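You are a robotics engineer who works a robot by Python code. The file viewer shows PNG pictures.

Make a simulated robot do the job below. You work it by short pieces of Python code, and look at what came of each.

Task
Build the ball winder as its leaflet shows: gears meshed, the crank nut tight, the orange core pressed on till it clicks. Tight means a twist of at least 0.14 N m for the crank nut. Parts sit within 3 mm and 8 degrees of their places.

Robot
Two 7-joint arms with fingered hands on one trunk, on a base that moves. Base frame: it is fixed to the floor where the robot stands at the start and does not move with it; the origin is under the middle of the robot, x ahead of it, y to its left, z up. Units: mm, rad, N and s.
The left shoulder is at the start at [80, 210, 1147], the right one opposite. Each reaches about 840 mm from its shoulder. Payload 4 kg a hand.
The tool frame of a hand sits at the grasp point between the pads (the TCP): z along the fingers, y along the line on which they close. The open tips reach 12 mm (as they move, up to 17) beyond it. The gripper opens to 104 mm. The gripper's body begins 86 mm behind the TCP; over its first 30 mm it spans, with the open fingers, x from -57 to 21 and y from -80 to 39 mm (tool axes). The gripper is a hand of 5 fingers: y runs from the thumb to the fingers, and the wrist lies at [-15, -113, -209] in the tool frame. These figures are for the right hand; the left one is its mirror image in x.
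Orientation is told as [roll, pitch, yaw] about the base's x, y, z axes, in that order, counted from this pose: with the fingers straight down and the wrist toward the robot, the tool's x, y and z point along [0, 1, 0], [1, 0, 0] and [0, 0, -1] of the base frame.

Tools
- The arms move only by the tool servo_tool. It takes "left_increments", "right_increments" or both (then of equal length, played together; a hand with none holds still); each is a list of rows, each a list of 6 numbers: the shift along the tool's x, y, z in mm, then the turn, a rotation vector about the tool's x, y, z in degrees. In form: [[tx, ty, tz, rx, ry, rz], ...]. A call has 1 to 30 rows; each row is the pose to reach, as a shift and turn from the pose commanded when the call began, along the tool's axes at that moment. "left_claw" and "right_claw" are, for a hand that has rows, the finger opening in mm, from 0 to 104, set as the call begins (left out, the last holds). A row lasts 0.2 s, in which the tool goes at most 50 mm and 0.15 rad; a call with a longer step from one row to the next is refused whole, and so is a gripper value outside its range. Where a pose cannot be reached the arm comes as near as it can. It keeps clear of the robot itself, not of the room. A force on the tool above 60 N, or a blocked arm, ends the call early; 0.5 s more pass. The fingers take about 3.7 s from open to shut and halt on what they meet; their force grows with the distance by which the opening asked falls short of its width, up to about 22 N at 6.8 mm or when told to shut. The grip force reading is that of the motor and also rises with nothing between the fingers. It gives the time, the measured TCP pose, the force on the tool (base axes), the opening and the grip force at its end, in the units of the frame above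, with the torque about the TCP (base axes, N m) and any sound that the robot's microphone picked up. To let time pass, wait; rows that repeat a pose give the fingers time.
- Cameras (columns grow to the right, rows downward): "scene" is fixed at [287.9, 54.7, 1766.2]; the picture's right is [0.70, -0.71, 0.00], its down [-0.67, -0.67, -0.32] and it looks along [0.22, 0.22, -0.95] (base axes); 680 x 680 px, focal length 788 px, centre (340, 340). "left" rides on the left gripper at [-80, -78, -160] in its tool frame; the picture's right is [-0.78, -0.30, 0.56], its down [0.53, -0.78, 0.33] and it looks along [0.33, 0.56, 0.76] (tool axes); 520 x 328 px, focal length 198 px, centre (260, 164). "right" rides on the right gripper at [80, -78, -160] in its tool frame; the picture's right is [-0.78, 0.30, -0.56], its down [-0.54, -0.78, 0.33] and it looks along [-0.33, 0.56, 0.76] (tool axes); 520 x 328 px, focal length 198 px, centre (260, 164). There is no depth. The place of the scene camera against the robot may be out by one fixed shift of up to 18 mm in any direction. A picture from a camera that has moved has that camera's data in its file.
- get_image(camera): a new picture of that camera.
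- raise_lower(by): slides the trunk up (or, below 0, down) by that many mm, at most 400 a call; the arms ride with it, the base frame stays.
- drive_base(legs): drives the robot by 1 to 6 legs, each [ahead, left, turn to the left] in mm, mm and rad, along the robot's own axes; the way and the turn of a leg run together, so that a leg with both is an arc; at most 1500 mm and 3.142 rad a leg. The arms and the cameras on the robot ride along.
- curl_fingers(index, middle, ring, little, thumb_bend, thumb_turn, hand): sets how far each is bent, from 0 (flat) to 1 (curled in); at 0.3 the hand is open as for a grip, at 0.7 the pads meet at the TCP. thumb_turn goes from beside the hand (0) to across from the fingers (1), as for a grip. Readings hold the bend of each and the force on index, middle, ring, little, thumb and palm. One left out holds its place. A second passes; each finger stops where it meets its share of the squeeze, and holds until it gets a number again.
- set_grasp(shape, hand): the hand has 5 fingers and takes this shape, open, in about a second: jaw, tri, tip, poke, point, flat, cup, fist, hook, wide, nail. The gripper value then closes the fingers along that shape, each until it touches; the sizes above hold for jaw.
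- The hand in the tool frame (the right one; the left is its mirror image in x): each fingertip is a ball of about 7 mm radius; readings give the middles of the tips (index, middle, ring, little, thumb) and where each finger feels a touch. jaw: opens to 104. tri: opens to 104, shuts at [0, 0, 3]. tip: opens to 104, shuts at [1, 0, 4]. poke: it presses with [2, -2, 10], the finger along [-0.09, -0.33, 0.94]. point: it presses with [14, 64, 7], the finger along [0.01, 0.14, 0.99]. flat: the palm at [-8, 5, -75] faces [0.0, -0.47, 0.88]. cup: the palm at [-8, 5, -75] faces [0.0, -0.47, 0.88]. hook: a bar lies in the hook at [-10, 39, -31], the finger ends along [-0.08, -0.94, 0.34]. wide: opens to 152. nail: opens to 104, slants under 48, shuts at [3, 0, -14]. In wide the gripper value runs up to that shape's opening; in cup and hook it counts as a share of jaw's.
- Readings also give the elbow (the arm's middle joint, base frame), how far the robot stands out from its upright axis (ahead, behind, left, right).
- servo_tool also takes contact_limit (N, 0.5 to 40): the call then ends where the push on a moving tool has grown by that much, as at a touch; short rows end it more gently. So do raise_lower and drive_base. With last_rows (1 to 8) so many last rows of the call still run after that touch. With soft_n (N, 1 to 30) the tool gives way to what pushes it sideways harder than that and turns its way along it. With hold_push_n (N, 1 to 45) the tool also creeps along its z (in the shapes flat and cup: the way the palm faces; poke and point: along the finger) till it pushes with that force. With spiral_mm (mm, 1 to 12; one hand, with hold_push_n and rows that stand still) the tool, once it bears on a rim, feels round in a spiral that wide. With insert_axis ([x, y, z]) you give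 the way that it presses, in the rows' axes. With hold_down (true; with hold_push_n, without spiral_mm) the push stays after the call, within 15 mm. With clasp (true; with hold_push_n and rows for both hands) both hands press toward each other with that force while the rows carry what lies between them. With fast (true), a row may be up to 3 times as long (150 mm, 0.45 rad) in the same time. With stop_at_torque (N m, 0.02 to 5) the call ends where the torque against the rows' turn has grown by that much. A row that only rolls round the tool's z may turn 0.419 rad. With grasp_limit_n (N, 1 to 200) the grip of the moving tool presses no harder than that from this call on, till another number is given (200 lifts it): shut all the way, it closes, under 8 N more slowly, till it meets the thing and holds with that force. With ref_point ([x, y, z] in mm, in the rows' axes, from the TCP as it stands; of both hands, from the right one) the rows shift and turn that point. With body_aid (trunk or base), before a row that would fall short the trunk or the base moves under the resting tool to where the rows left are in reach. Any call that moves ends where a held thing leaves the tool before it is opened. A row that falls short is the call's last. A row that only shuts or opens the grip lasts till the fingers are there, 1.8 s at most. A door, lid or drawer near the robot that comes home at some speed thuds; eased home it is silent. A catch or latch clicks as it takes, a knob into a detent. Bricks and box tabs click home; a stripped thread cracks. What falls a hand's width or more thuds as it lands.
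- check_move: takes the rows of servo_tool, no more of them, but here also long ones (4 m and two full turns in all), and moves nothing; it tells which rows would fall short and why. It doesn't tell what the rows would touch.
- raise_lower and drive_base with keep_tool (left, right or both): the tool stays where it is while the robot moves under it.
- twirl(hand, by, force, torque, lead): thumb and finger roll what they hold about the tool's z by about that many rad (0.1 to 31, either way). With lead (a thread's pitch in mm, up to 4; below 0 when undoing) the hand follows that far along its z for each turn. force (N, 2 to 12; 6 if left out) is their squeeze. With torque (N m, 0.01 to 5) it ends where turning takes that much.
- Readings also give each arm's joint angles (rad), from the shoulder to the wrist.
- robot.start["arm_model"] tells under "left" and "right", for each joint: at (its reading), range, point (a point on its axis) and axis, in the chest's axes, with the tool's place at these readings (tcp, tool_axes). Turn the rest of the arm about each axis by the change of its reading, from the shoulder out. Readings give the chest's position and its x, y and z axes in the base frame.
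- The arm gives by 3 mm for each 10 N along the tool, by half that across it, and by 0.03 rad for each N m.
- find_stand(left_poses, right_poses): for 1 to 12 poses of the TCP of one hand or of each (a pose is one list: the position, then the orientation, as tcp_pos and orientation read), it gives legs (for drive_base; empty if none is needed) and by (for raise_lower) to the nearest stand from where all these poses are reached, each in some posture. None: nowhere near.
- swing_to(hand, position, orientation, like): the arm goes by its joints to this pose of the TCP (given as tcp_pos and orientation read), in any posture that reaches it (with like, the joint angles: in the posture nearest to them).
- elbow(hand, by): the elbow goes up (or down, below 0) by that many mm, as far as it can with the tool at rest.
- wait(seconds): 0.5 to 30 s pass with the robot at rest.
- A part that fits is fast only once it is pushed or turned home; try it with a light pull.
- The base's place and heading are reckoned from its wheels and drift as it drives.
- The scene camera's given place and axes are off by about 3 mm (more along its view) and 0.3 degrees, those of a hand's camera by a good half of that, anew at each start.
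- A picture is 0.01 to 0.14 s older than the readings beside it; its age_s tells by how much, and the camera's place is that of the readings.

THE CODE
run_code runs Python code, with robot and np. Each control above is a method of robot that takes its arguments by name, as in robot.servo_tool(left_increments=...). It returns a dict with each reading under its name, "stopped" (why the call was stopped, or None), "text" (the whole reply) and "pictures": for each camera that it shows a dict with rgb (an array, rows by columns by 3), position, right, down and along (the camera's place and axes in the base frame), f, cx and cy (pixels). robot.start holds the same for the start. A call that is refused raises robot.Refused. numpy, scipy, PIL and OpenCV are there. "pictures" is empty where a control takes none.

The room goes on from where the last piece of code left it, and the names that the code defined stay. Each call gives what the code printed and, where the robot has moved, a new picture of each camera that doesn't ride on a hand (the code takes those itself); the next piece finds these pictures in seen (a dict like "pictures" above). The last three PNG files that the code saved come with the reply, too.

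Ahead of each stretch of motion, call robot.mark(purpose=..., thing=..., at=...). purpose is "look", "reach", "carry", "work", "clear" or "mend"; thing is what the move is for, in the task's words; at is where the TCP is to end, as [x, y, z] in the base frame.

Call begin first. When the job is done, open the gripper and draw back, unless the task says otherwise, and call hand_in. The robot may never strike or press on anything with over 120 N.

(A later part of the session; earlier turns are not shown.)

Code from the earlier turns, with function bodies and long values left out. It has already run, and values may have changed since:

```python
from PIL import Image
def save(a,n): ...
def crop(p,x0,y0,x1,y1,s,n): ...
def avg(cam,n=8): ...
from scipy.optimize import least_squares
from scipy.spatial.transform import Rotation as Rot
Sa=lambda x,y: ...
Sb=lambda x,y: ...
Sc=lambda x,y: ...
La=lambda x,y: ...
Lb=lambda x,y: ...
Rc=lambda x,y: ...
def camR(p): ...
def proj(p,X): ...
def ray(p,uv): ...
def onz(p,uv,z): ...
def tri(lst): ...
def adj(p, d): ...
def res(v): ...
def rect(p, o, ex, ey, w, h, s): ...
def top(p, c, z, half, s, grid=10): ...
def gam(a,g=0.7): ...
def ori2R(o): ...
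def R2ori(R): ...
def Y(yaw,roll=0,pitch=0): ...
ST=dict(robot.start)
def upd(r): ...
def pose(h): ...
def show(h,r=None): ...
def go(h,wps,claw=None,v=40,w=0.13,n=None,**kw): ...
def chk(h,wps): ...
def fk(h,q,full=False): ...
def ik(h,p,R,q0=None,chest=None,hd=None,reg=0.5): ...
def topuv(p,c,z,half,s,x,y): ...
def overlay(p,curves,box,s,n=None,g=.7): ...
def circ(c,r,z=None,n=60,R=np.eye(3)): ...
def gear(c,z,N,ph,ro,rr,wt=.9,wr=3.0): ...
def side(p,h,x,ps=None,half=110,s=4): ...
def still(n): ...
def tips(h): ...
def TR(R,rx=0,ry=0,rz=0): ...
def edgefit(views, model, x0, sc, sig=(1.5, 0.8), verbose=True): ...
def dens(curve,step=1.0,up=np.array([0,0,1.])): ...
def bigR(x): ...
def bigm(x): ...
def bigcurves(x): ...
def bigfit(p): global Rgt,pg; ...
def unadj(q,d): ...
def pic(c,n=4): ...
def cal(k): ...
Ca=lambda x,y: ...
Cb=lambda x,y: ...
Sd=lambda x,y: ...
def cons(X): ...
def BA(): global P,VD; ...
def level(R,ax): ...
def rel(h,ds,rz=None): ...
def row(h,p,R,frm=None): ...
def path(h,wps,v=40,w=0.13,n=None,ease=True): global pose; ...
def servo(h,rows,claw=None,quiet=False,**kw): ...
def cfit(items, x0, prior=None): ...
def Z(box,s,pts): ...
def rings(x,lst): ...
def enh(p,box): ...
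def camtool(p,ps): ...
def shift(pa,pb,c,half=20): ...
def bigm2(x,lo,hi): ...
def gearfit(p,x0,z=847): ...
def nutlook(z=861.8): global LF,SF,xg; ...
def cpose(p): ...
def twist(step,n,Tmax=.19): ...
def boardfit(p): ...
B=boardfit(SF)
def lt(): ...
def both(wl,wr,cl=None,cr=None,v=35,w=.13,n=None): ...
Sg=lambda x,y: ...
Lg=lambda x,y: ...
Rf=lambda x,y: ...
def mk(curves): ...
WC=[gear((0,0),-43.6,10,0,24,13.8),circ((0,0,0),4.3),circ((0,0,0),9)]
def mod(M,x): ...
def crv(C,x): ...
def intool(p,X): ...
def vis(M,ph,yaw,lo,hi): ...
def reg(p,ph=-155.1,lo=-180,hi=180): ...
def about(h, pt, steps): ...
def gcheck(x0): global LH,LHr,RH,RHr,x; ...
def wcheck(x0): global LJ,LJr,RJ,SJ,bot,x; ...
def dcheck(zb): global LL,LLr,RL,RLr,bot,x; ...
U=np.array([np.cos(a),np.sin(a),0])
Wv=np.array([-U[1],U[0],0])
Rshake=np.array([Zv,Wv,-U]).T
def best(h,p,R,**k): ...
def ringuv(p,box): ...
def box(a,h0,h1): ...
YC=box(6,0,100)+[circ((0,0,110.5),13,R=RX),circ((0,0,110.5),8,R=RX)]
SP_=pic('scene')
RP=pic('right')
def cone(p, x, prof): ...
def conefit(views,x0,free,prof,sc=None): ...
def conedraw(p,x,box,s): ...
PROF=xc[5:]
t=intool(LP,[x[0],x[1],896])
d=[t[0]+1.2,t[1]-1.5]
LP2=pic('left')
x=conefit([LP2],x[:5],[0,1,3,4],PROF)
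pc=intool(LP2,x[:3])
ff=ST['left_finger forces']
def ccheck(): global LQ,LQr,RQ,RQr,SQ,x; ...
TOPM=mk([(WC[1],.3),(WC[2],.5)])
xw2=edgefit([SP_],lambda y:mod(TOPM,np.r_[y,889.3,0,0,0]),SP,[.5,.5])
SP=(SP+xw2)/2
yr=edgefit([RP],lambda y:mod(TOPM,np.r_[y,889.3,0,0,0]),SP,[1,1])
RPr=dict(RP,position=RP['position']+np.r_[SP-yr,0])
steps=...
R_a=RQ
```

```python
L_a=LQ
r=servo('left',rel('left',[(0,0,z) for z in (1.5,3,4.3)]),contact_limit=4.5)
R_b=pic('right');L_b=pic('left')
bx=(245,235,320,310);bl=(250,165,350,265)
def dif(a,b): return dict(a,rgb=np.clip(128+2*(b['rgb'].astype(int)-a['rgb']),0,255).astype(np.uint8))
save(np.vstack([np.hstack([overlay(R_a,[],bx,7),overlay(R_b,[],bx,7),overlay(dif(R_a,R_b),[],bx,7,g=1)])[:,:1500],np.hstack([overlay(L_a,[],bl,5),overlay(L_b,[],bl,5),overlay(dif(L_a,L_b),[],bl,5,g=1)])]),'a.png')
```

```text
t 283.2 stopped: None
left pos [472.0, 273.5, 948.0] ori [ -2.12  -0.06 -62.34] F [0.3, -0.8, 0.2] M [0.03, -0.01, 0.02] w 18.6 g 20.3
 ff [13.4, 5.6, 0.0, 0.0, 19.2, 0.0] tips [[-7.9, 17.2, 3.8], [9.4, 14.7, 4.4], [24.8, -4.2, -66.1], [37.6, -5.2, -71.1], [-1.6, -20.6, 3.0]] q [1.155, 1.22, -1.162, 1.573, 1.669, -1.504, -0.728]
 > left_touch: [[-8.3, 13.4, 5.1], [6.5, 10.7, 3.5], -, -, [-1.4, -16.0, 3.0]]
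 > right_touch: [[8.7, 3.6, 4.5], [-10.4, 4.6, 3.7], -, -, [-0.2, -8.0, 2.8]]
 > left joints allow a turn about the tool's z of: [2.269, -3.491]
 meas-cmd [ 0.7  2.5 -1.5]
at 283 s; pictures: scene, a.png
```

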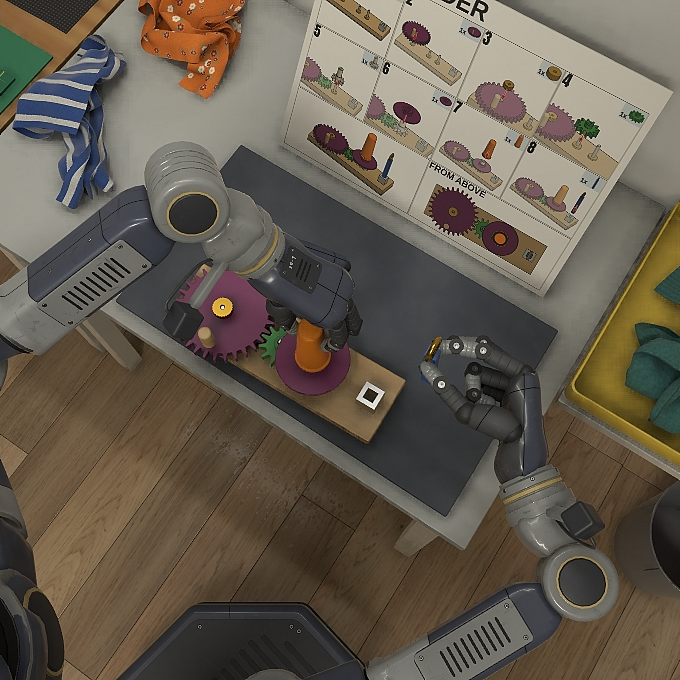

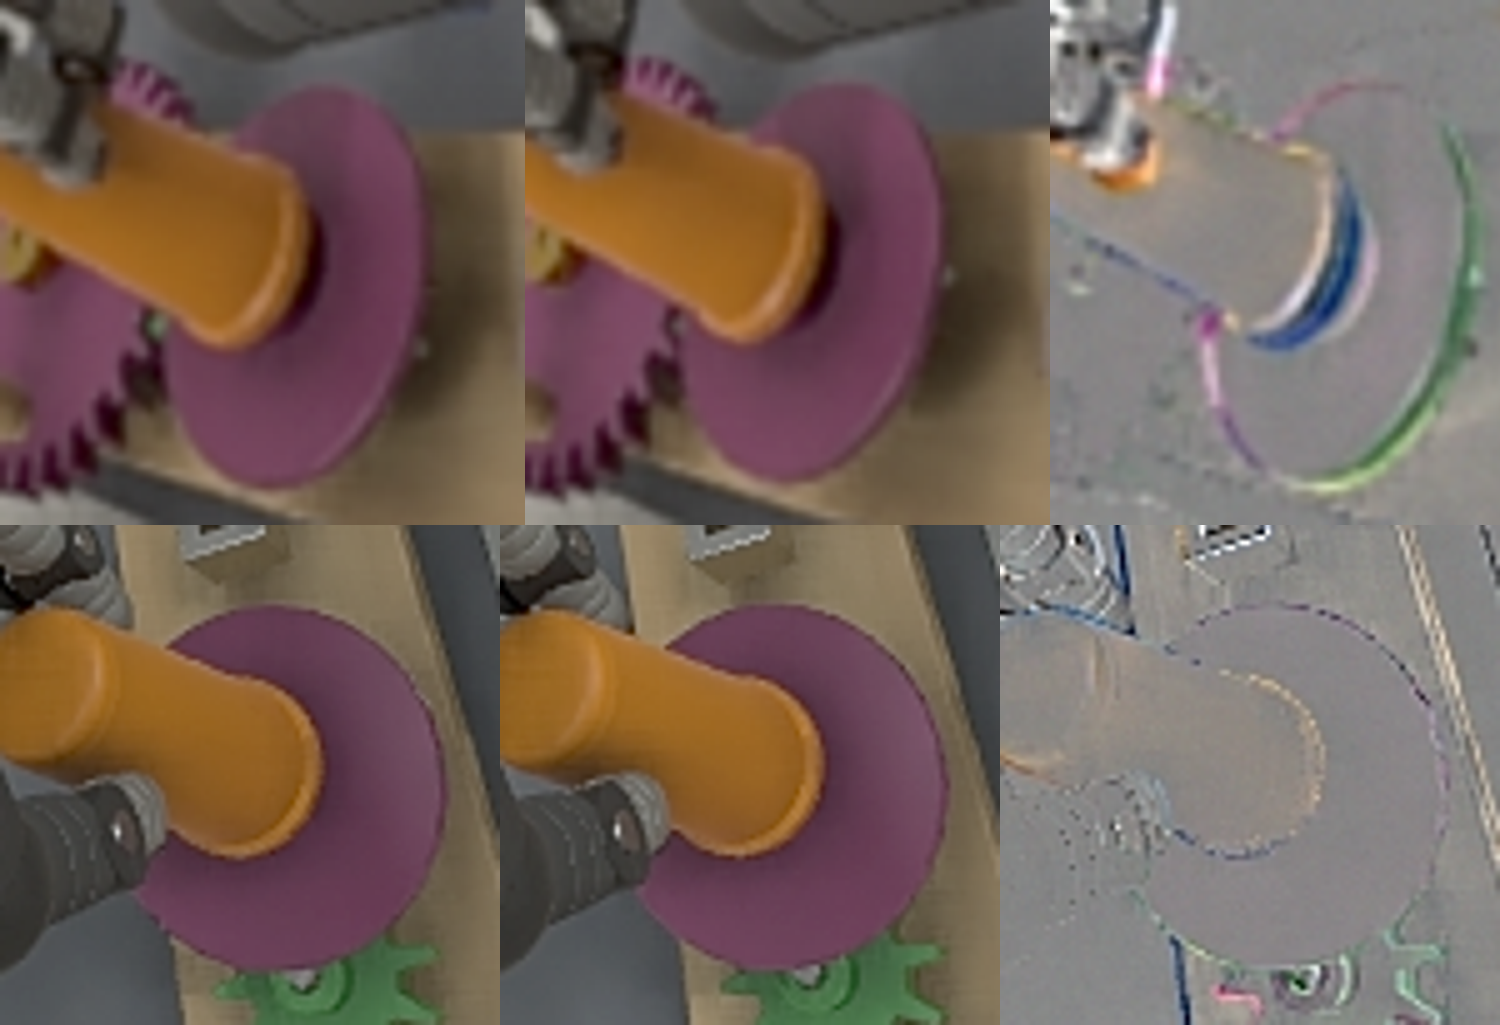

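```python
r=servo('left',rel('left',[(0,0,-z) for z in (1.5,3,4.2,5.4,6.6)]),contact_limit=5)
robot.mark(purpose='clear',thing='orange core',at=[480,320,1000])
servo('left',still(1),claw=44,quiet=True)
SK_=B['sock'][:2]+[-.3,-.2]
go('left',[((471,273,990),Y(-62)),((480,322,1002),Y(-62))],v=22)
robot.mark(purpose='carry',thing='blue yarn guide',at=[487,190,909])
tgt=np.r_[SK_,0]+3.5*U+1*Wv
go('right',[(tgt+[2,-2,968],Rshake),(tgt+[0,0,941],Rshake)],v=22)
LS=pic('left');RS=pic('right');SS=pic('scene');LSr=reg(LS,-155.8,-30,100)
p0,R=pose('right');x=np.r_[p0+R@[-77,-1,3.5],-76.4,0,0]
SC_=[k@Rot.from_euler('z',-76.4,degrees=True).as_matrix().T+np.r_[SK_,0] for k in box(6.5,0,855)[5:]+box(12.5,0,855)[5:]]
def gshow(x):
    out=[]
    for p,s in((LSr,9),(RS,6),(SS,11)):
        uv=proj(p,np.vstack(crv(YC,x)+SC_));b=(int(uv[:,0].min()-12),int(uv[:,1].min()-12),int(uv[:,0].max()+12),int(uv[:,1].max()+12));out.append((b,s))
        overlay(p,crv(YC,x)+SC_,b,s,'abc'[len(out)-1]+'.png')
    print(out);return out
bs=gshow(x)
```

```text
t 284.9 stopped: stopped in row 5 (left hand): the force on the tool changed by as much as was asked; the commanded pose now lies on the row's line, as far along as the tool got
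left pos [472.0, 271.9, 946.3] ori [ -2.12  -0.06 -62.34] F [0.6, -0.5, 0.1] M [0.01, 0.02, 0.03] w 18.6 g 20.3
 ff [13.0, 6.7, 0.1, 0.0, 19.5, 0.0] tips [[-7.9, 17.2, 3.8], [9.4, 14.7, 4.4], [24.8, -4.2, -66.1], [37.6, -5.2, -71.1], [0.4, -21.1, 2.9]] q [1.155, 1.213, -1.164, 1.571, 1.662, -1.503, -0.731]
 > left_touch: [[-6.7, 12.8, 4.6], [7.3, 11.3, 3.5], -, -, [0.3, -16.1, 2.4]]
 > right_touch: [[7.1, 4.1, 4.2], [-9.1, 4.7, 4.6], -, -, [-0.5, -7.5, 3.2]]
 > left joints allow a turn about the tool's z of: [2.269, -3.491]
 > stopped in row 5 (left hand): the force on the tool changed by as much as was asked; the commanded pose now lies on the row's line, as far along as the tool got
 meas-cmd [0. 0. 0.]
t 288.1 stopped: None
left pos [480.8, 321.2, 1001.1] ori [ -0.11  -0.17 -62.28] F [-0.4, -0.3, 0.3] M [-0.02, -0.02, -0.03] w 44.0 g 0.0
 ff [0.1, 0.0, 0.1, 0.0, 0.0, 0.0] tips [[-9.3, 28.7, 3.8], [9.5, 28.4, 4.6], [24.3, -6.4, -56.8], [36.1, -8.0, -62.2], [0.1, -30.2, 3.2]] q [1.166, 1.335, -1.051, 1.447, 1.749, -1.616, -0.813]
 > right_touch: [[6.7, 3.6, 4.3], [-8.5, 4.9, 3.5], -, -, [-0.7, -8.6, 3.6]]
 > left joints allow a turn about the tool's z of: [1.222, -2.443]
 meas-cmd [ 0.8 -0.8 -0.9]
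t 289.9 stopped: None
right pos [487.5, 189.3, 939.8] ori [90.3   0.11 13.41] F [0.4, -0.3, 0.4] M [0.03, 0.0, 0.01] w 6.2 g 13.7
 ff [8.2, 4.7, 0.0, 0.0, 13.0, 0.1] tips [[10.2, 6.4, 3.0], [-9.5, 10.2, 4.5], [-25.1, -3.8, -65.0], [-36.5, -6.4, -69.9], [0.4, -13.4, 3.9]] q [-1.258, 0.798, 1.485, 1.347, 0.81, -1.253, -0.098]
 > right_touch: [[9.5, 3.3, 3.4], [-8.6, 5.0, 4.3], -, -, [-0.3, -7.8, 2.5]]
 > right joints allow a turn about the tool's z of: [2.443, -1.396]
 meas-cmd [-0.75 -0.76 -1.2 ]
fit [ 438.21  397.98 -155.67] -0.7
[((260, 86, 334, 164), 9), ((202, 162, 337, 262), 6), ((344, 345, 397, 421), 11)]
at 290 s; pictures: scene, a.png, b.png, c.png
```

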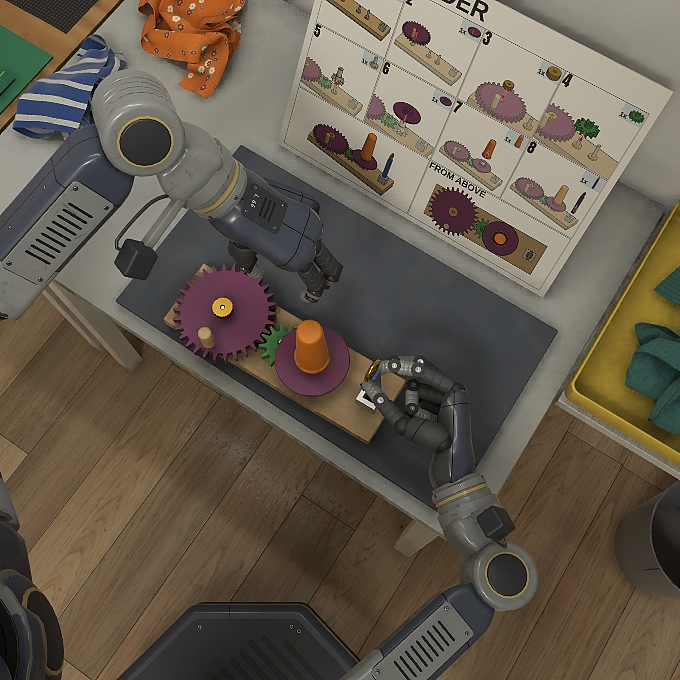

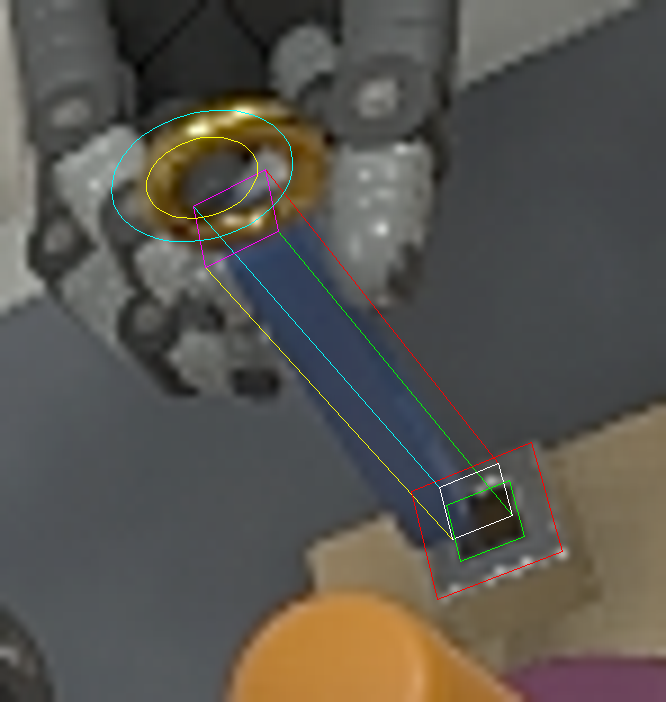

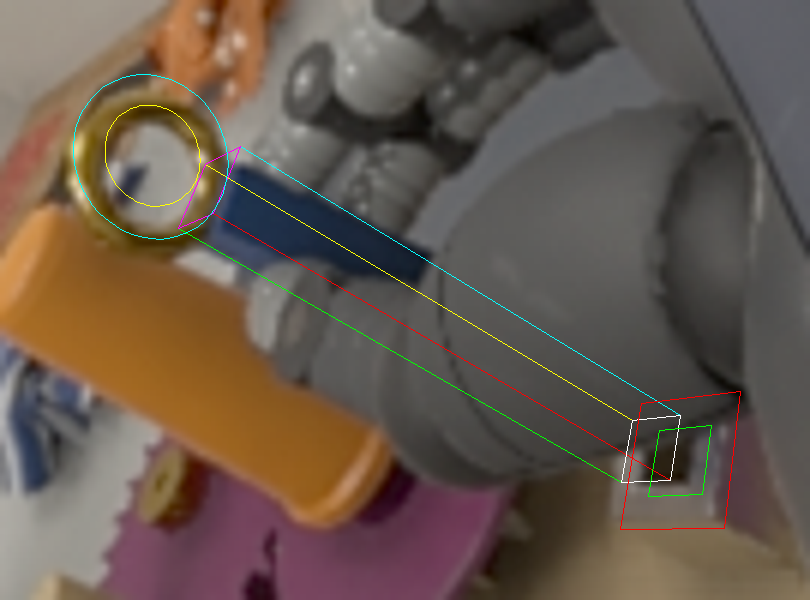

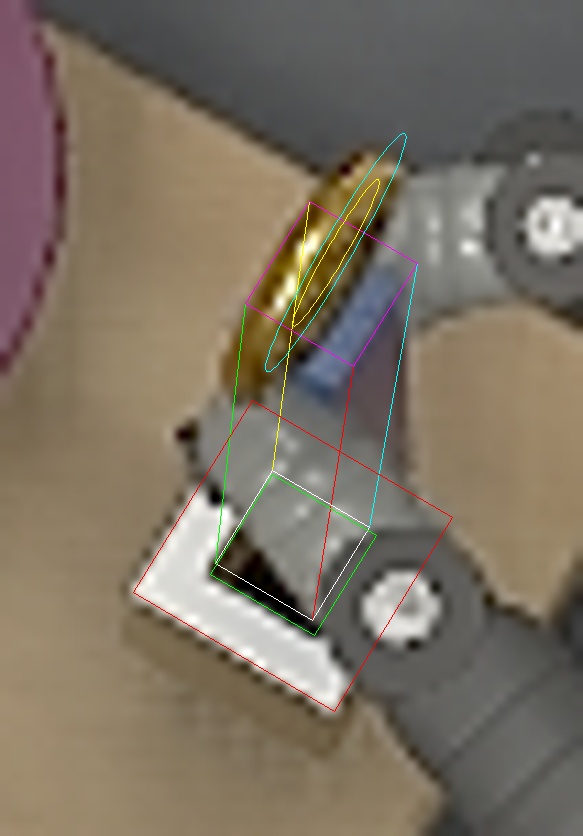

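```python
LS=pic('left',10);LSr=dict(LSr,rgb=LS['rgb'])
overlay(enh(LSr,(265,90,335,165)),[],(265,90,335,165),14,'a.png',g=.8)
overlay(enh(RS,(205,165,335,262)),[],(205,165,335,262),9,'b.png',g=.7)
overlay(enh(SS,(348,350,393,418)),[],(348,350,393,418),15,'c.png',g=.7)
```

```text
at 290 s; pictures: a.png, b.png, c.png
```

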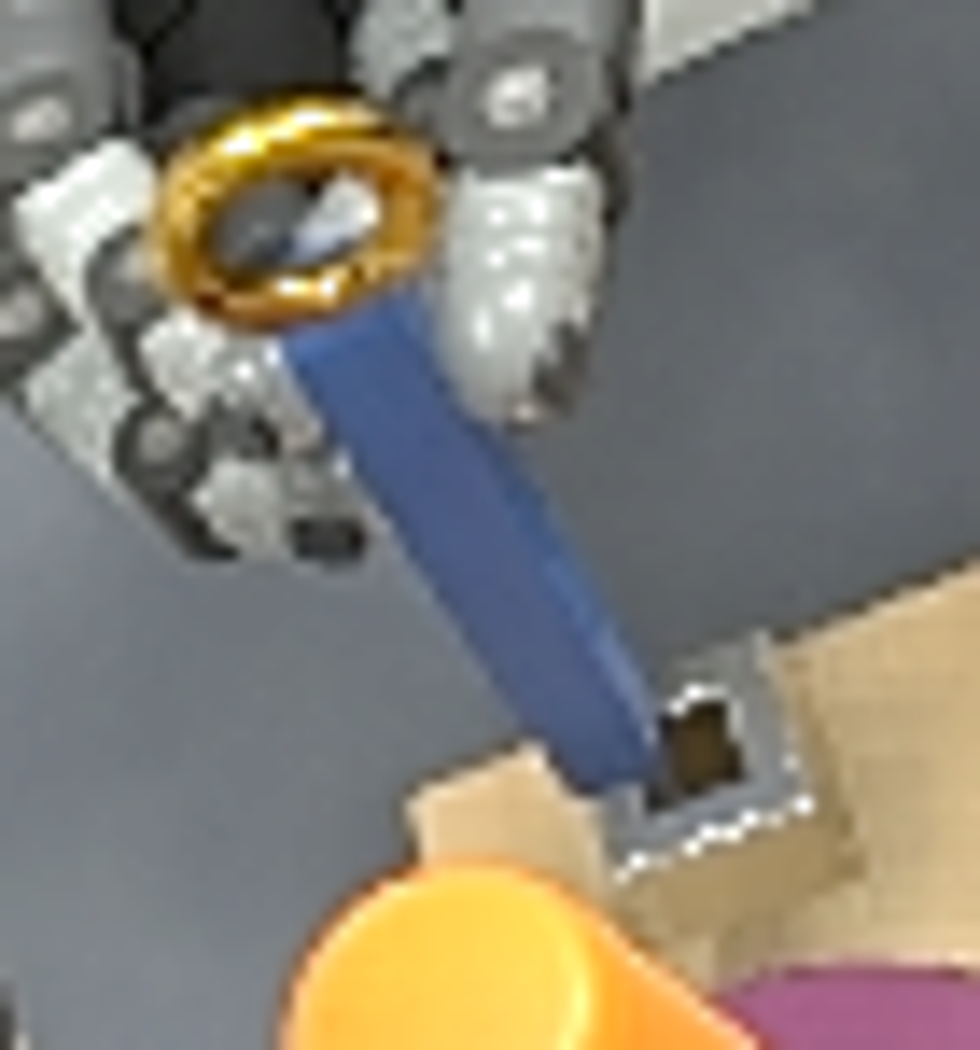

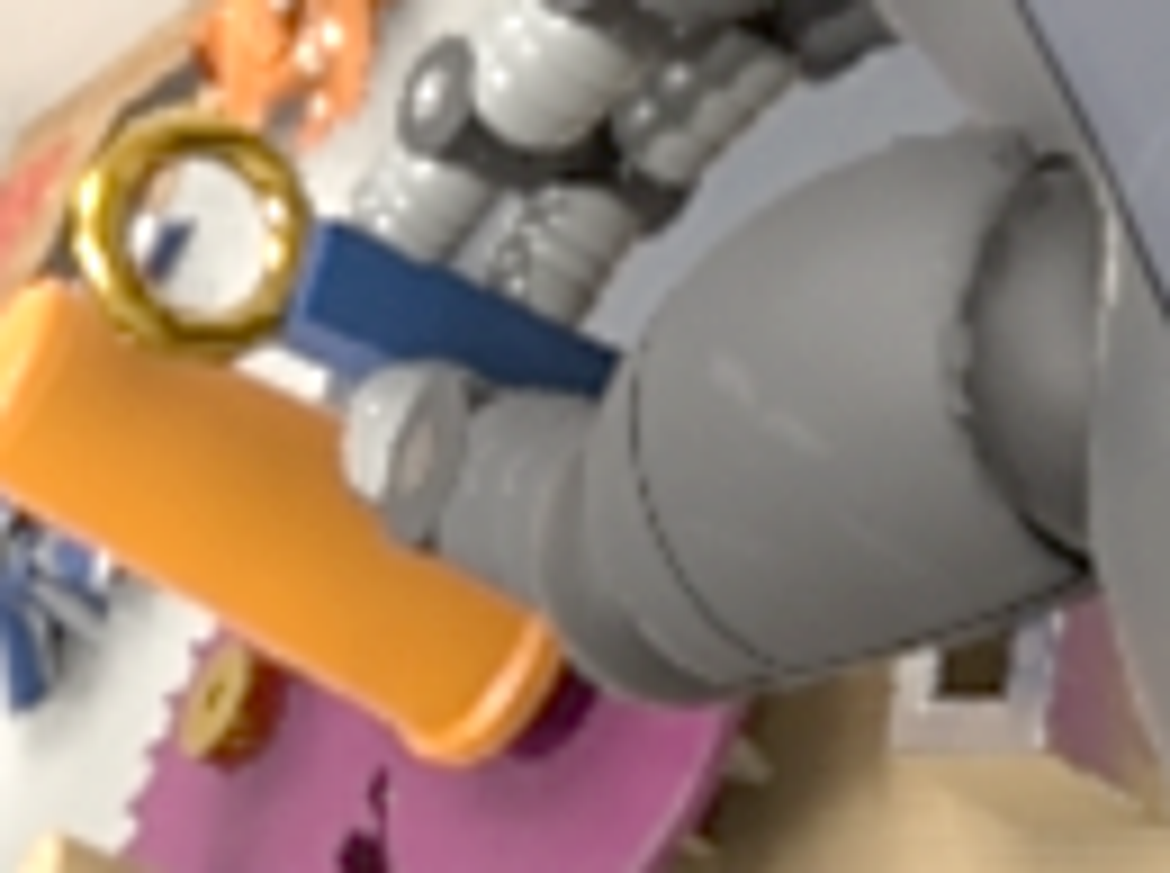

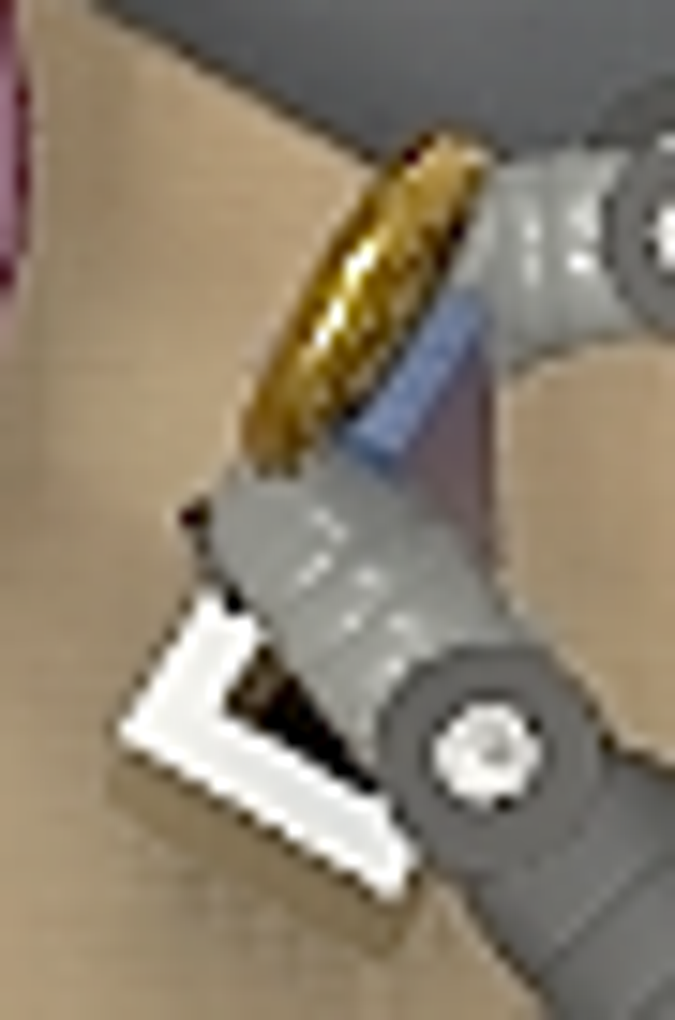

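```python
RS_=Rot.from_euler('z',-76.4,degrees=True).as_matrix()
def gfit(x0,data):
    def f(v):
        x=v[:6];R=bigR(x);r=[]
        for i,(p,bx,s,sg,pts,lines,sock) in enumerate(data):
            q=dict(p,position=p['position']+v[6+3*i:9+3*i]);r+=list(v[6+3*i:9+3*i]/sg)
            px=lambda X:(proj(q,X)-bx)
            for m,uv in pts: r+=list((px(R@np.array(m)+x[:3])-np.array(uv)/s)/.35)
            for m,uvs in lines:
                a,b=px(R@np.r_[m,0]+x[:3]),px(R@np.r_[m,100]+x[:3]);e=(b-a)/np.linalg.norm(b-a)
                for uv in uvs: d=np.array(uv)/s-a;r.append((d[0]*e[1]-d[1]*e[0])/.3)
            for m,uv in sock: r+=list((px(RS_@np.r_[m,855]+np.r_[SK_,0])-np.array(uv)/s)/.35)
        return np.array(r)
    s=least_squares(f,np.r_[x0,np.zeros(3*len(data))]);x=s.x[:6]
    print('guide',x,'cams',s.x[6:],'rms',np.sqrt(np.mean(s.fun**2)).round(2),'sd',np.sqrt(np.diag(np.linalg.inv(s.jac.T@s.jac)))[:6]);print('foot off u,w',(x[:2]-SK_)@U[:2],(x[:2]-SK_)@Wv[:2],'lean u,w',57.3*bigR(x)[:,2]@U,57.3*bigR(x)[:,2]@Wv)
    return x,[dict(d[0],position=d[0]['position']+s.x[6+3*i:9+3*i]) for i,d in enumerate(data)]
RC=(0,0,110.7)
sockL=[((-12.5,12.5),(612,882)),((-12.5,-12.5),(815,806)),((12.5,-12.5),(765,630)),((-6.5,6.5),(648,813)),((-6.5,-6.5),(750,778)),((6.5,-6.5),(725,688))]
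sockS=[((-12.5,-12.5),(113,731)),((12.5,-12.5),(400,903)),((-6.5,-6.5),(218,708))]
sockR=[((-12.5,-12.5),(892,747)),((12.5,-12.5),(1043,748)),((-6.5,-6.5),(935,701)),((6.5,-6.5),(1008,698))]
x,cs=gfit(x,[(LSr,(265,90),14,1.2,[(RC,(298,213)),((-6,6,100),(280,345)),((-6,6,0),(585,802))],[((-6,6),[(378,490),(530,725)]),((6,-6),[(500,445),(600,605),(660,705)])],sockL),
 (RS,(205,165),9,2.5,[(RC,(190,233)),((6,6,100),(330,218)),((6,-6,100),(297,313)),((-6,-6,100),(275,342))],[((6,6),[(620,357)])],sockR),
 (SS,(348,350),15,.7,[(RC,(367,302)),((6,6,100),(490,315)),((6,-6,100),(390,468))],[((6,6),[(495,570)])],sockS)])
save(np.hstack([overlay(cs[0],crv(YC,x)+SC_,(265,90,335,165),10),overlay(cs[2],crv(YC,x)+SC_,(345,345,395,420),10)]),'a.png')
```

```text
guide [493.01 194.13 862.15 -75.84   0.94  -5.8 ] cams [ 0.51 -0.06 -0.07 -1.76 -5.55  2.14  0.21 -0.13 -0.13] rms 1.54 sd [0.29 0.42 0.5  1.19 0.24 0.17]
foot off u,w 0.6587430500146253 6.583798969941534 lean u,w -0.44914669880073393 -5.845190110272949
at 290 s; pictures: a.png
```

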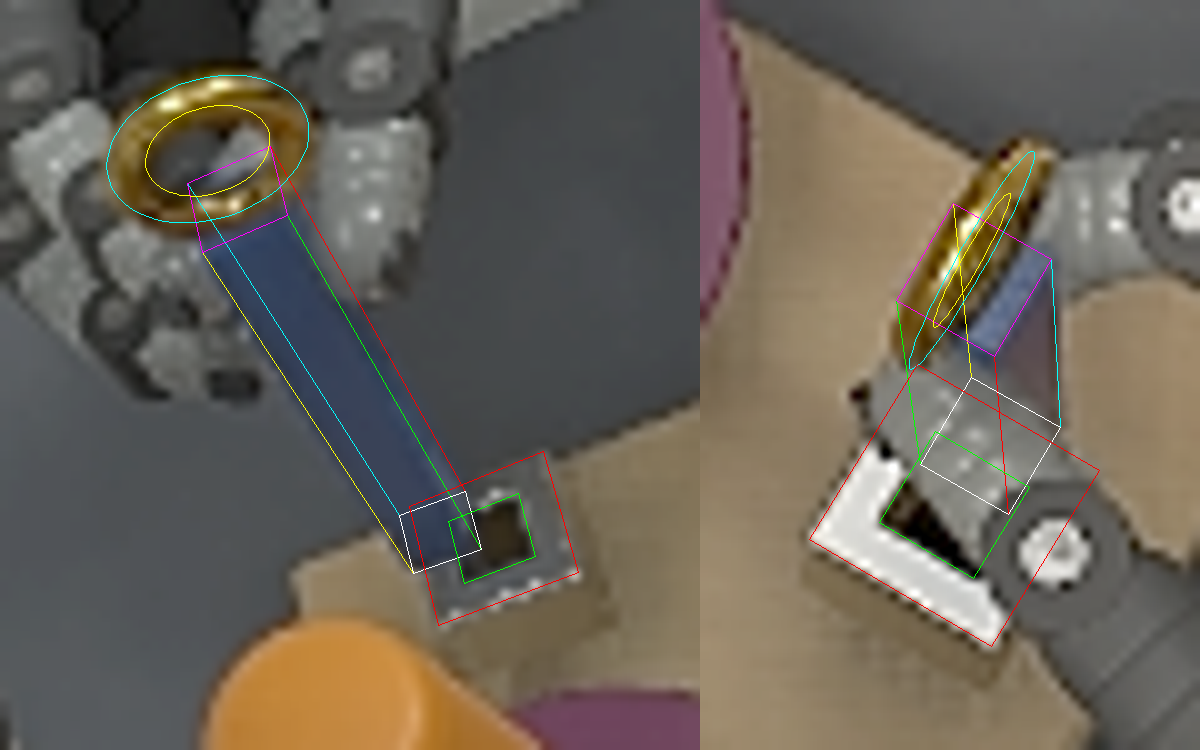

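```python
d=np.r_[SK_-x[:2],-3.6];rv=np.array([-.9,5.9,-.4])
servo('right',about('right',x[:3],[(d*f,rv*f) for f in(.25,.6,.9,1)]))
LS=pic('left',10);RS=pic('right');SS=pic('scene');LSr=dict(cs[0],rgb=LS['rgb'])
x1=np.r_[SK_,858.5,-76.4,0,0]
a=overlay(enh(LSr,(265,90,335,165)),[],(265,90,335,165),14,'a.png',g=.8)
overlay(enh(RS,(205,165,335,262)),[],(205,165,335,262),9,'b.png',g=.7)
a=overlay(enh(SS,(348,350,393,418)),[],(348,350,393,418),15,g=.7);b=overlay(enh(LSr,(265,90,335,165)),crv(YC,x1)+SC_,(268,92,328,160),15,g=.8);save(np.hstack([a,b]),'c.png')
```

```text
t 291.0 stopped: None
right pos [489.6, 189.7, 937.2] ori [90.93  5.96 12.95] F [0.5, -0.5, 0.4] M [0.05, 0.0, -0.01] w 6.2 g 13.8
 ff [8.5, 4.3, 0.1, 0.0, 12.9, 0.0] tips [[9.0, 8.3, 3.8], [-9.5, 10.2, 4.5], [-25.1, -3.8, -65.0], [-36.5, -6.4, -69.9], [0.4, -13.4, 3.9]] q [-1.267, 0.808, 1.487, 1.365, 0.74, -1.246, 0.023]
 > right_touch: [[8.4, 3.2, 4.7], [-9.5, 4.9, 4.5], -, -, [0.2, -7.8, 3.4]]
 > right joints allow a turn about the tool's z of: [2.443, -1.571]
 meas-cmd [-0.09 -0.67 -0.43]
at 291 s; pictures: scene, a.png, b.png, c.png
```

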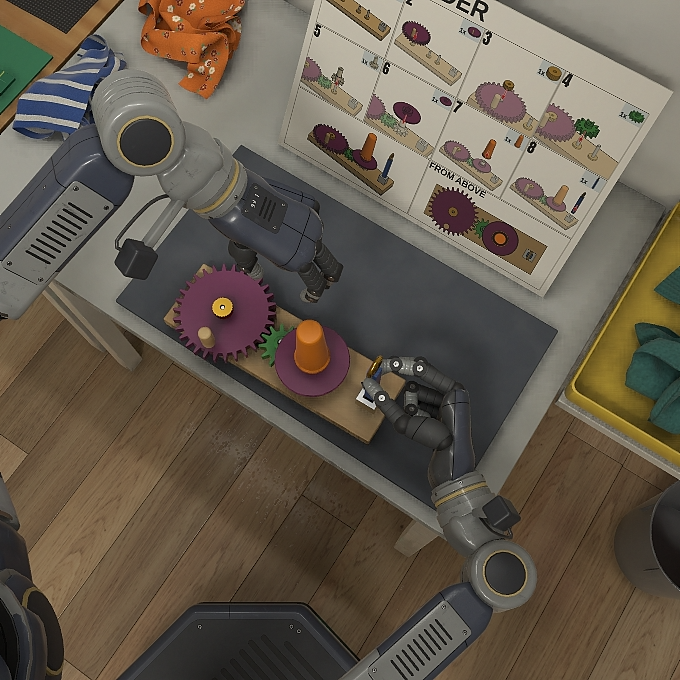

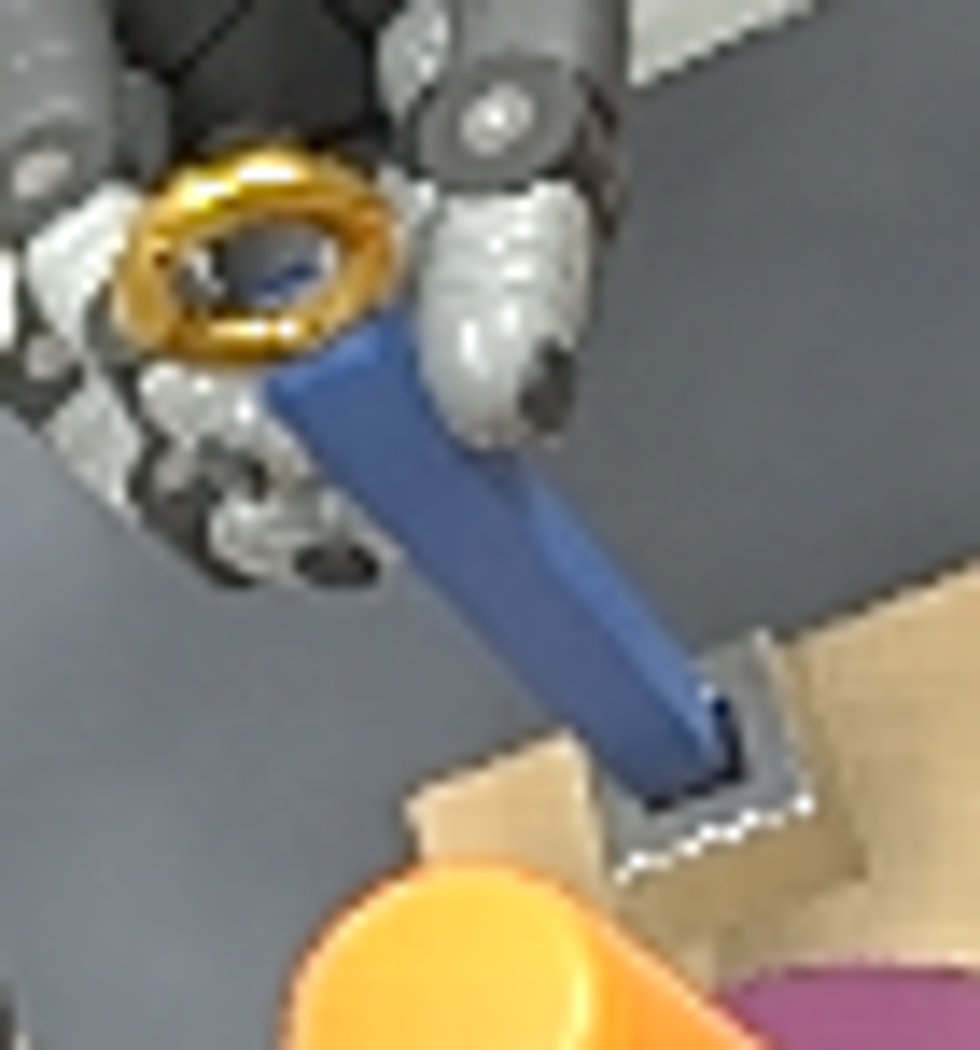

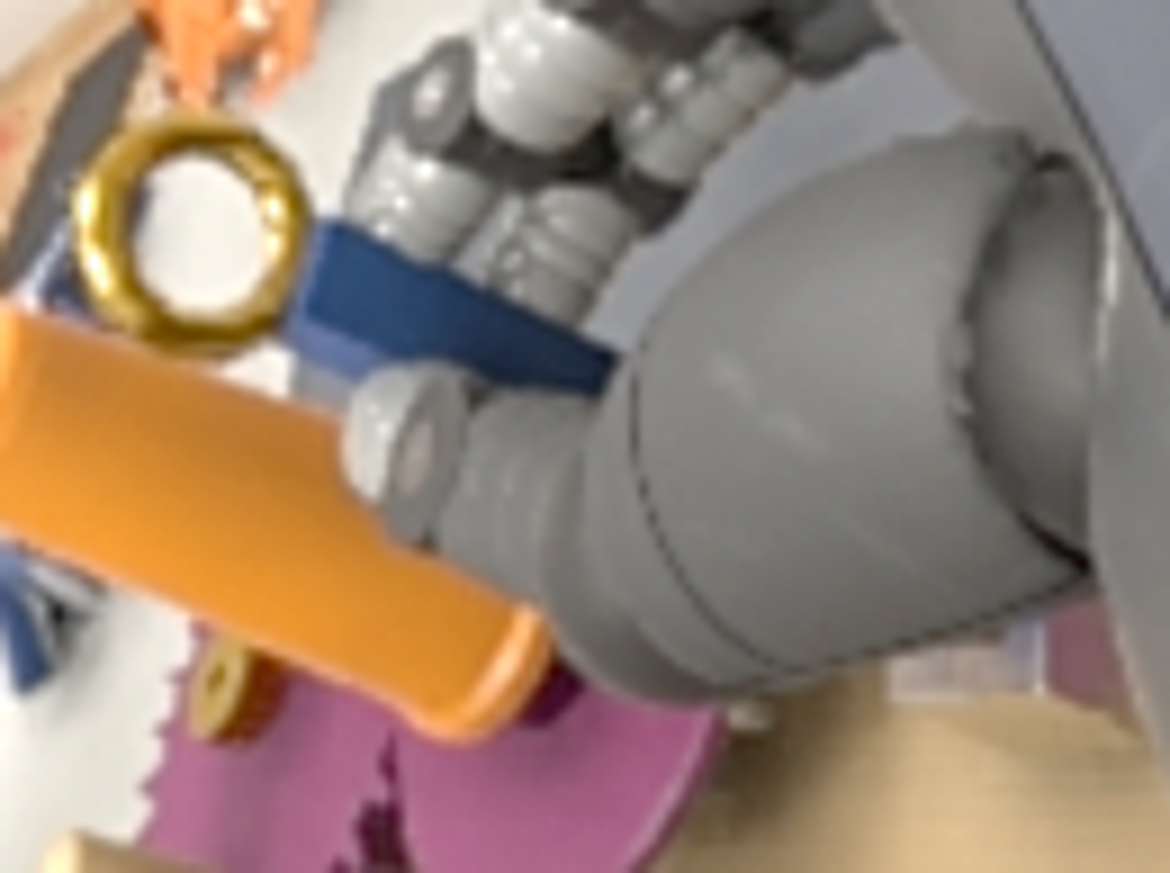

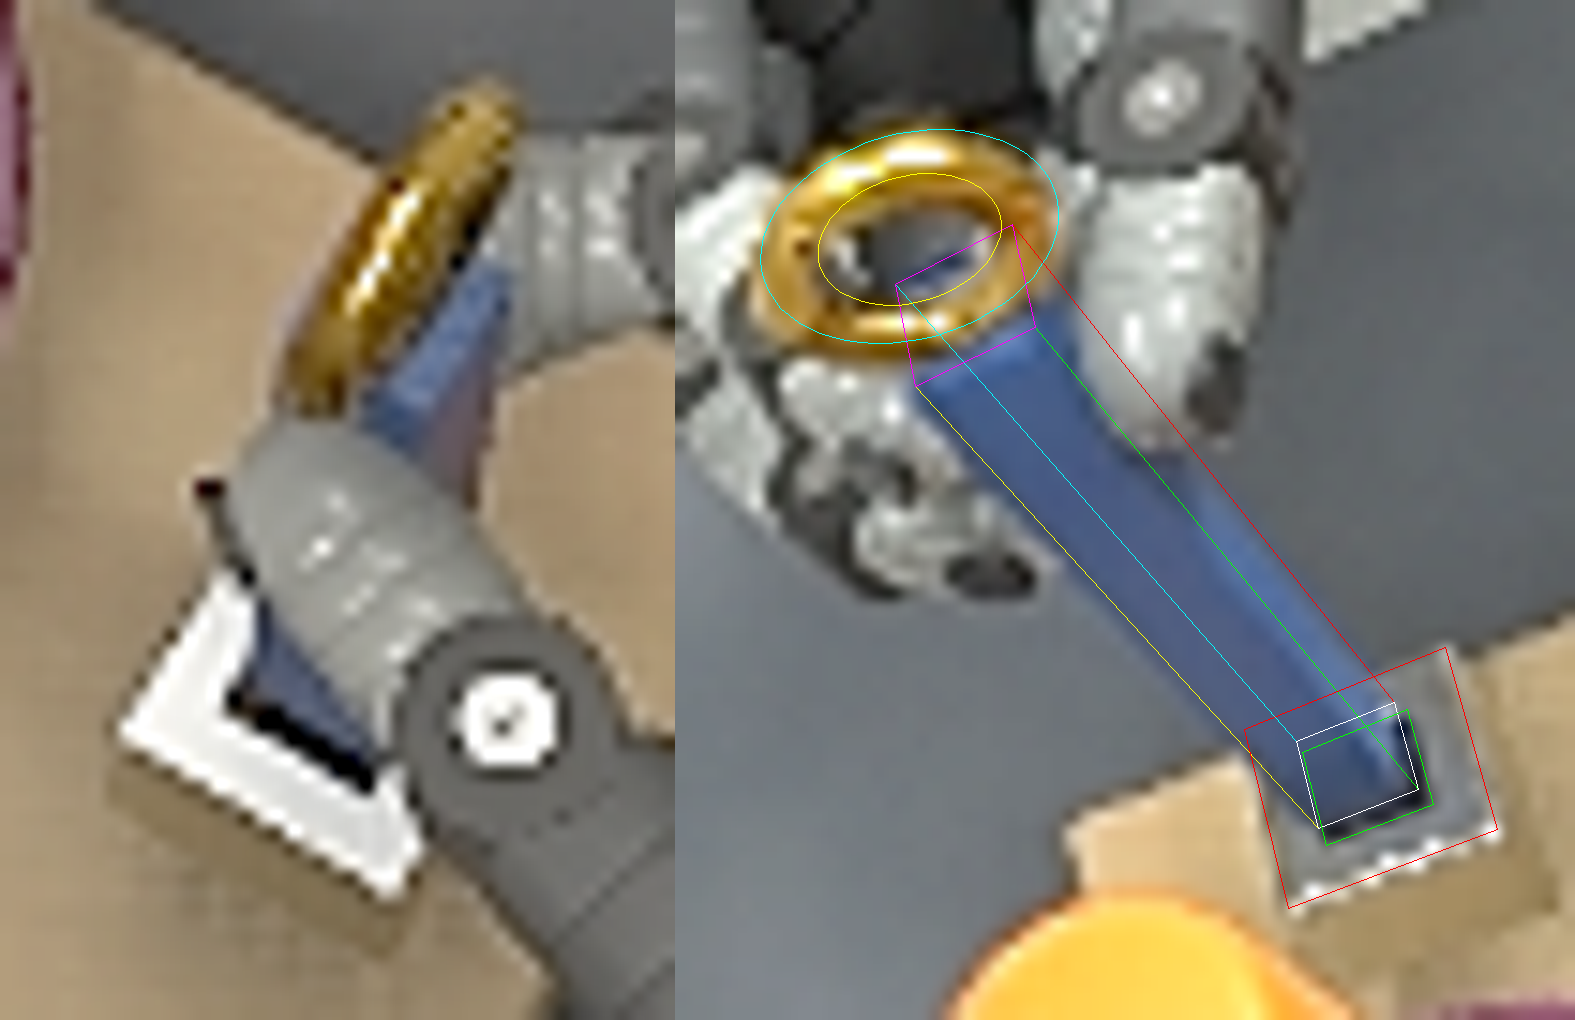

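```python
x,cs2=gfit(x1,[(LSr,(265,90),14,1.2,[(RC,(258,257)),((-6,6,100),(268,398)),((-6,6,0),(628,800)),((-6,-6,0),(718,763))],[((-6,6),[(400,548),(560,722)]),((6,-6),[(560,495),(690,660)])],sockL),
 (SS,(348,350),15,.7,[(RC,(400,250)),((6,6,100),(515,280)),((6,-6,100),(410,442)),((-6,-6,0),(238,675))],[((6,6),[(475,500)])],sockS)])
d=np.clip(SK_-x[:2],-1.2,1.2);print(d)
servo('right',rel('right',[(d[0],d[1],-z) for z in (1,2.2,3.4,4.6,6,8,12,16,20,23,25.5,27,28.5,30,31.5)]),contact_limit=3)
LS=pic('left');SS=pic('scene');LSr=dict(cs[0],rgb=LS['rgb'])
x1=np.r_[SK_,pose('right')[0][2]-78.7,-76.4,0,0];print(x1)
a=overlay(enh(SS,(348,350,393,418)),[],(348,350,393,418),15,g=.7);b=overlay(enh(LSr,(265,90,335,165)),crv(YC,x1)+SC_,(268,92,328,160),15,g=.8);save(np.hstack([a,b]),'c.png')
```

```text
guide [487.7  193.19 858.61 -80.13  -0.26  -0.43] cams [-0.04  0.33  0.65  0.29 -0.2  -0.14] rms 1.06 sd [0.33 0.33 0.63 1.39 0.19 0.2 ]
foot off u,w 0.3232478015525728 1.1997120133500667 lean u,w -0.35353602381474025 -0.3553495985842649
[-1.2   0.03]
t 292.4 stopped: stopped in row 4 (right hand): the force on the tool changed by as much as was asked; the commanded pose now lies on the row's line, as far along as the tool got
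right pos [489.4, 191.0, 935.4] ori [90.93  5.96 12.95] F [0.5, -0.9, 1.1] M [-0.05, -0.03, 0.02] w 6.5 g 14.4
 ff [9.0, 3.7, 0.1, 0.0, 12.9, 0.0] tips [[8.4, 7.5, 3.7], [-9.5, 10.2, 4.5], [-25.1, -3.8, -65.0], [-36.5, -6.4, -69.9], [0.8, -13.0, 3.2]] q [-1.269, 0.806, 1.487, 1.363, 0.744, -1.243, 0.019]
 > right_touch: [[8.3, 3.8, 3.9], [-9.0, 3.7, 3.8], -, -, [1.5, -8.1, 2.7]]
 > right joints allow a turn about the tool's z of: [2.443, -1.571]
 > stopped in row 4 (right hand): the force on the tool changed by as much as was asked; the commanded pose now lies on the row's line, as far along as the tool got
 meas-cmd [0. 0. 0.]
[486.46 193.23 856.7  -76.4    0.     0.  ]
at 292 s; pictures: scene, c.png
```

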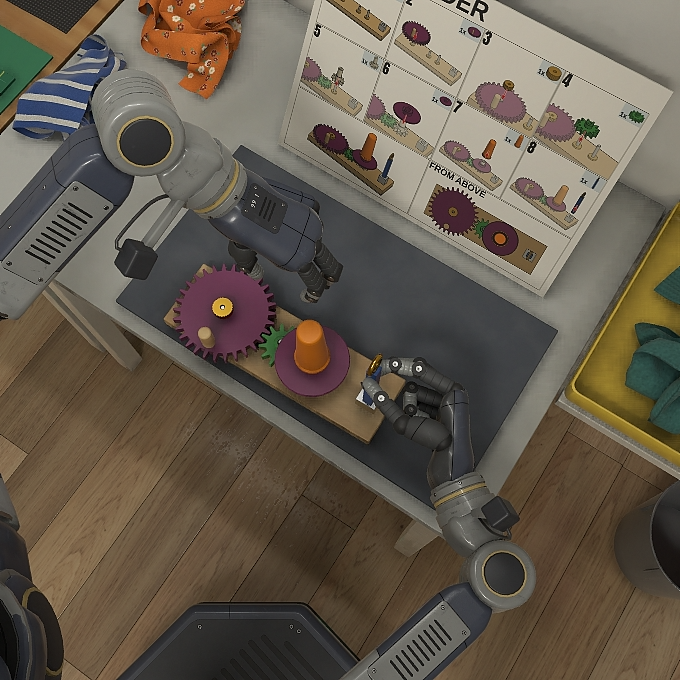

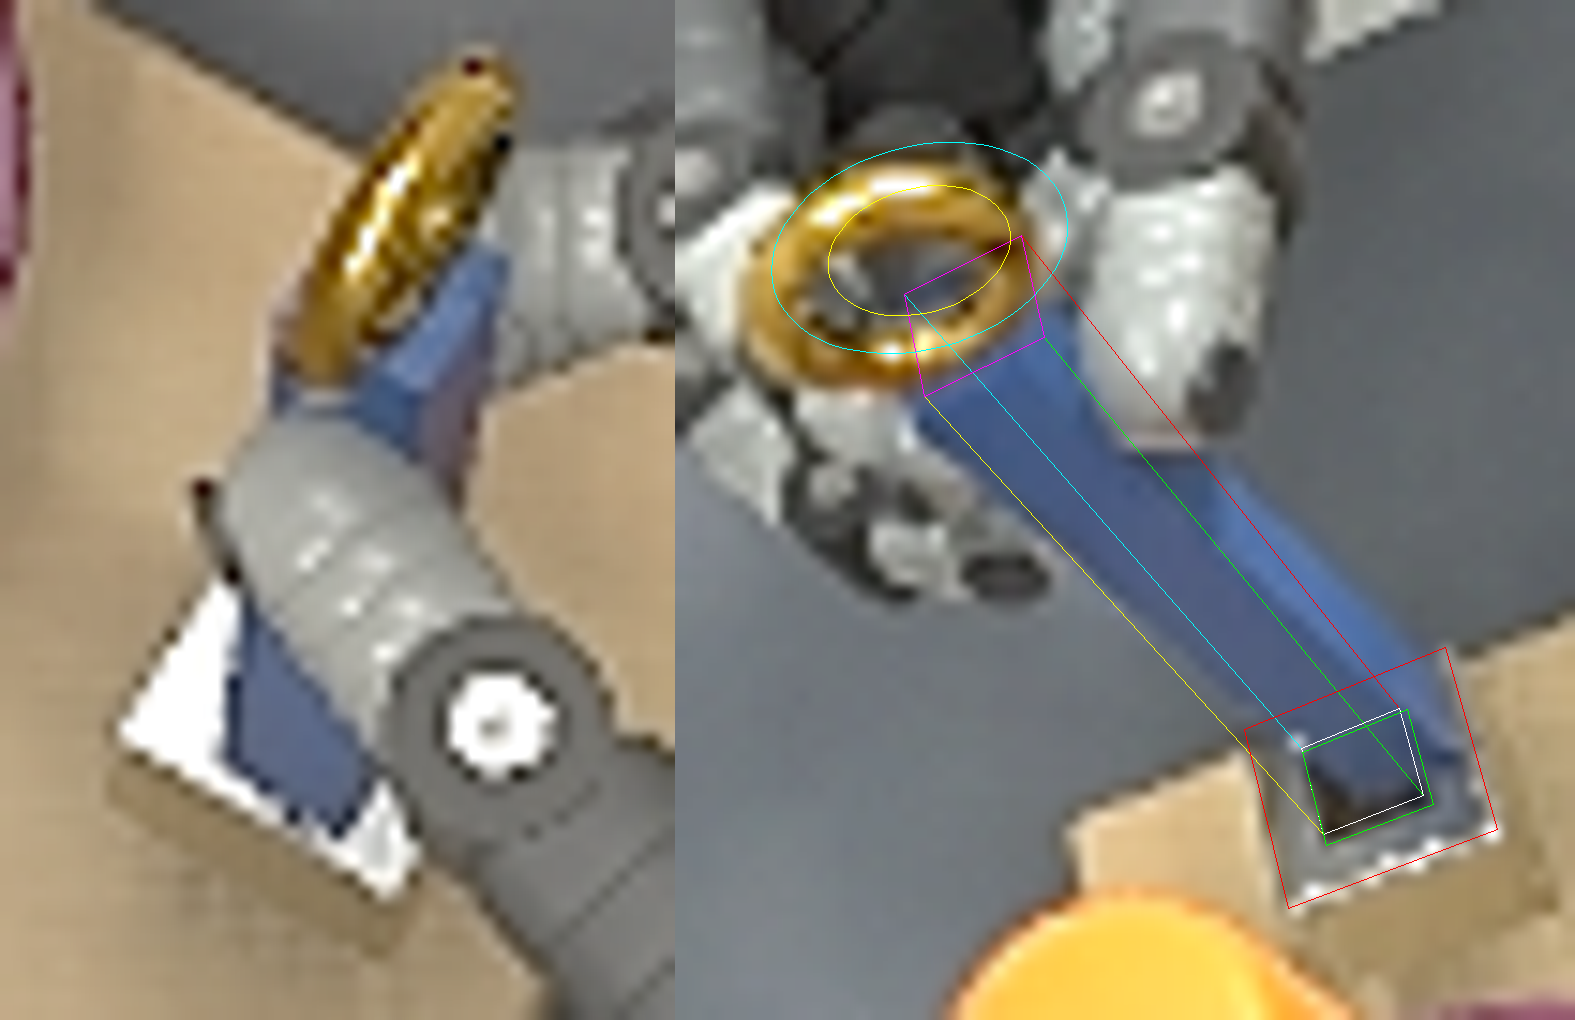

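```python
sockL15=[(m,((265+u/14-268)*15,(90+v/14-92)*15)) for m,(u,v) in sockL]
x,cs2=gfit(x1,[(LSr,(268,92),15,1.2,[(RC,(218,272)),((-6,6,100),(238,410)),((-6,6,0),(695,812)),((-6,-6,0),(787,772))],[((-6,6),[(400,555),(600,725)]),((6,-6),[(640,545),(760,690)])],sockL15),
 (SS,(348,350),15,.7,[(RC,(398,220)),((6,6,100),(508,262)),((6,-6,100),(410,405)),((-6,-6,0),(220,757)),((6,-6,0),(342,842))],[],sockS)])
a=overlay(enh(cs2[1],(348,350,393,418)),crv(YC,x)+SC_,(350,380,385,415),22,g=.7);b=overlay(enh(cs2[0],(265,90,335,165)),crv(YC,x)+SC_,(295,122,330,157),22,g=.8);save(np.hstack([a,b]),'c.png')
```

```text
guide [481.72 190.81 857.76 -77.88  -2.41   3.56] cams [ 0.39 -0.18 -0.21  0.18 -0.14 -0.2 ] rms 0.98 sd [0.3  0.31 0.63 1.35 0.18 0.17]
foot off u,w 1.2401298753136496 -5.1696345551101315 lean u,w -1.5045516638828709 4.024863213071993
at 292 s; pictures: c.png
```

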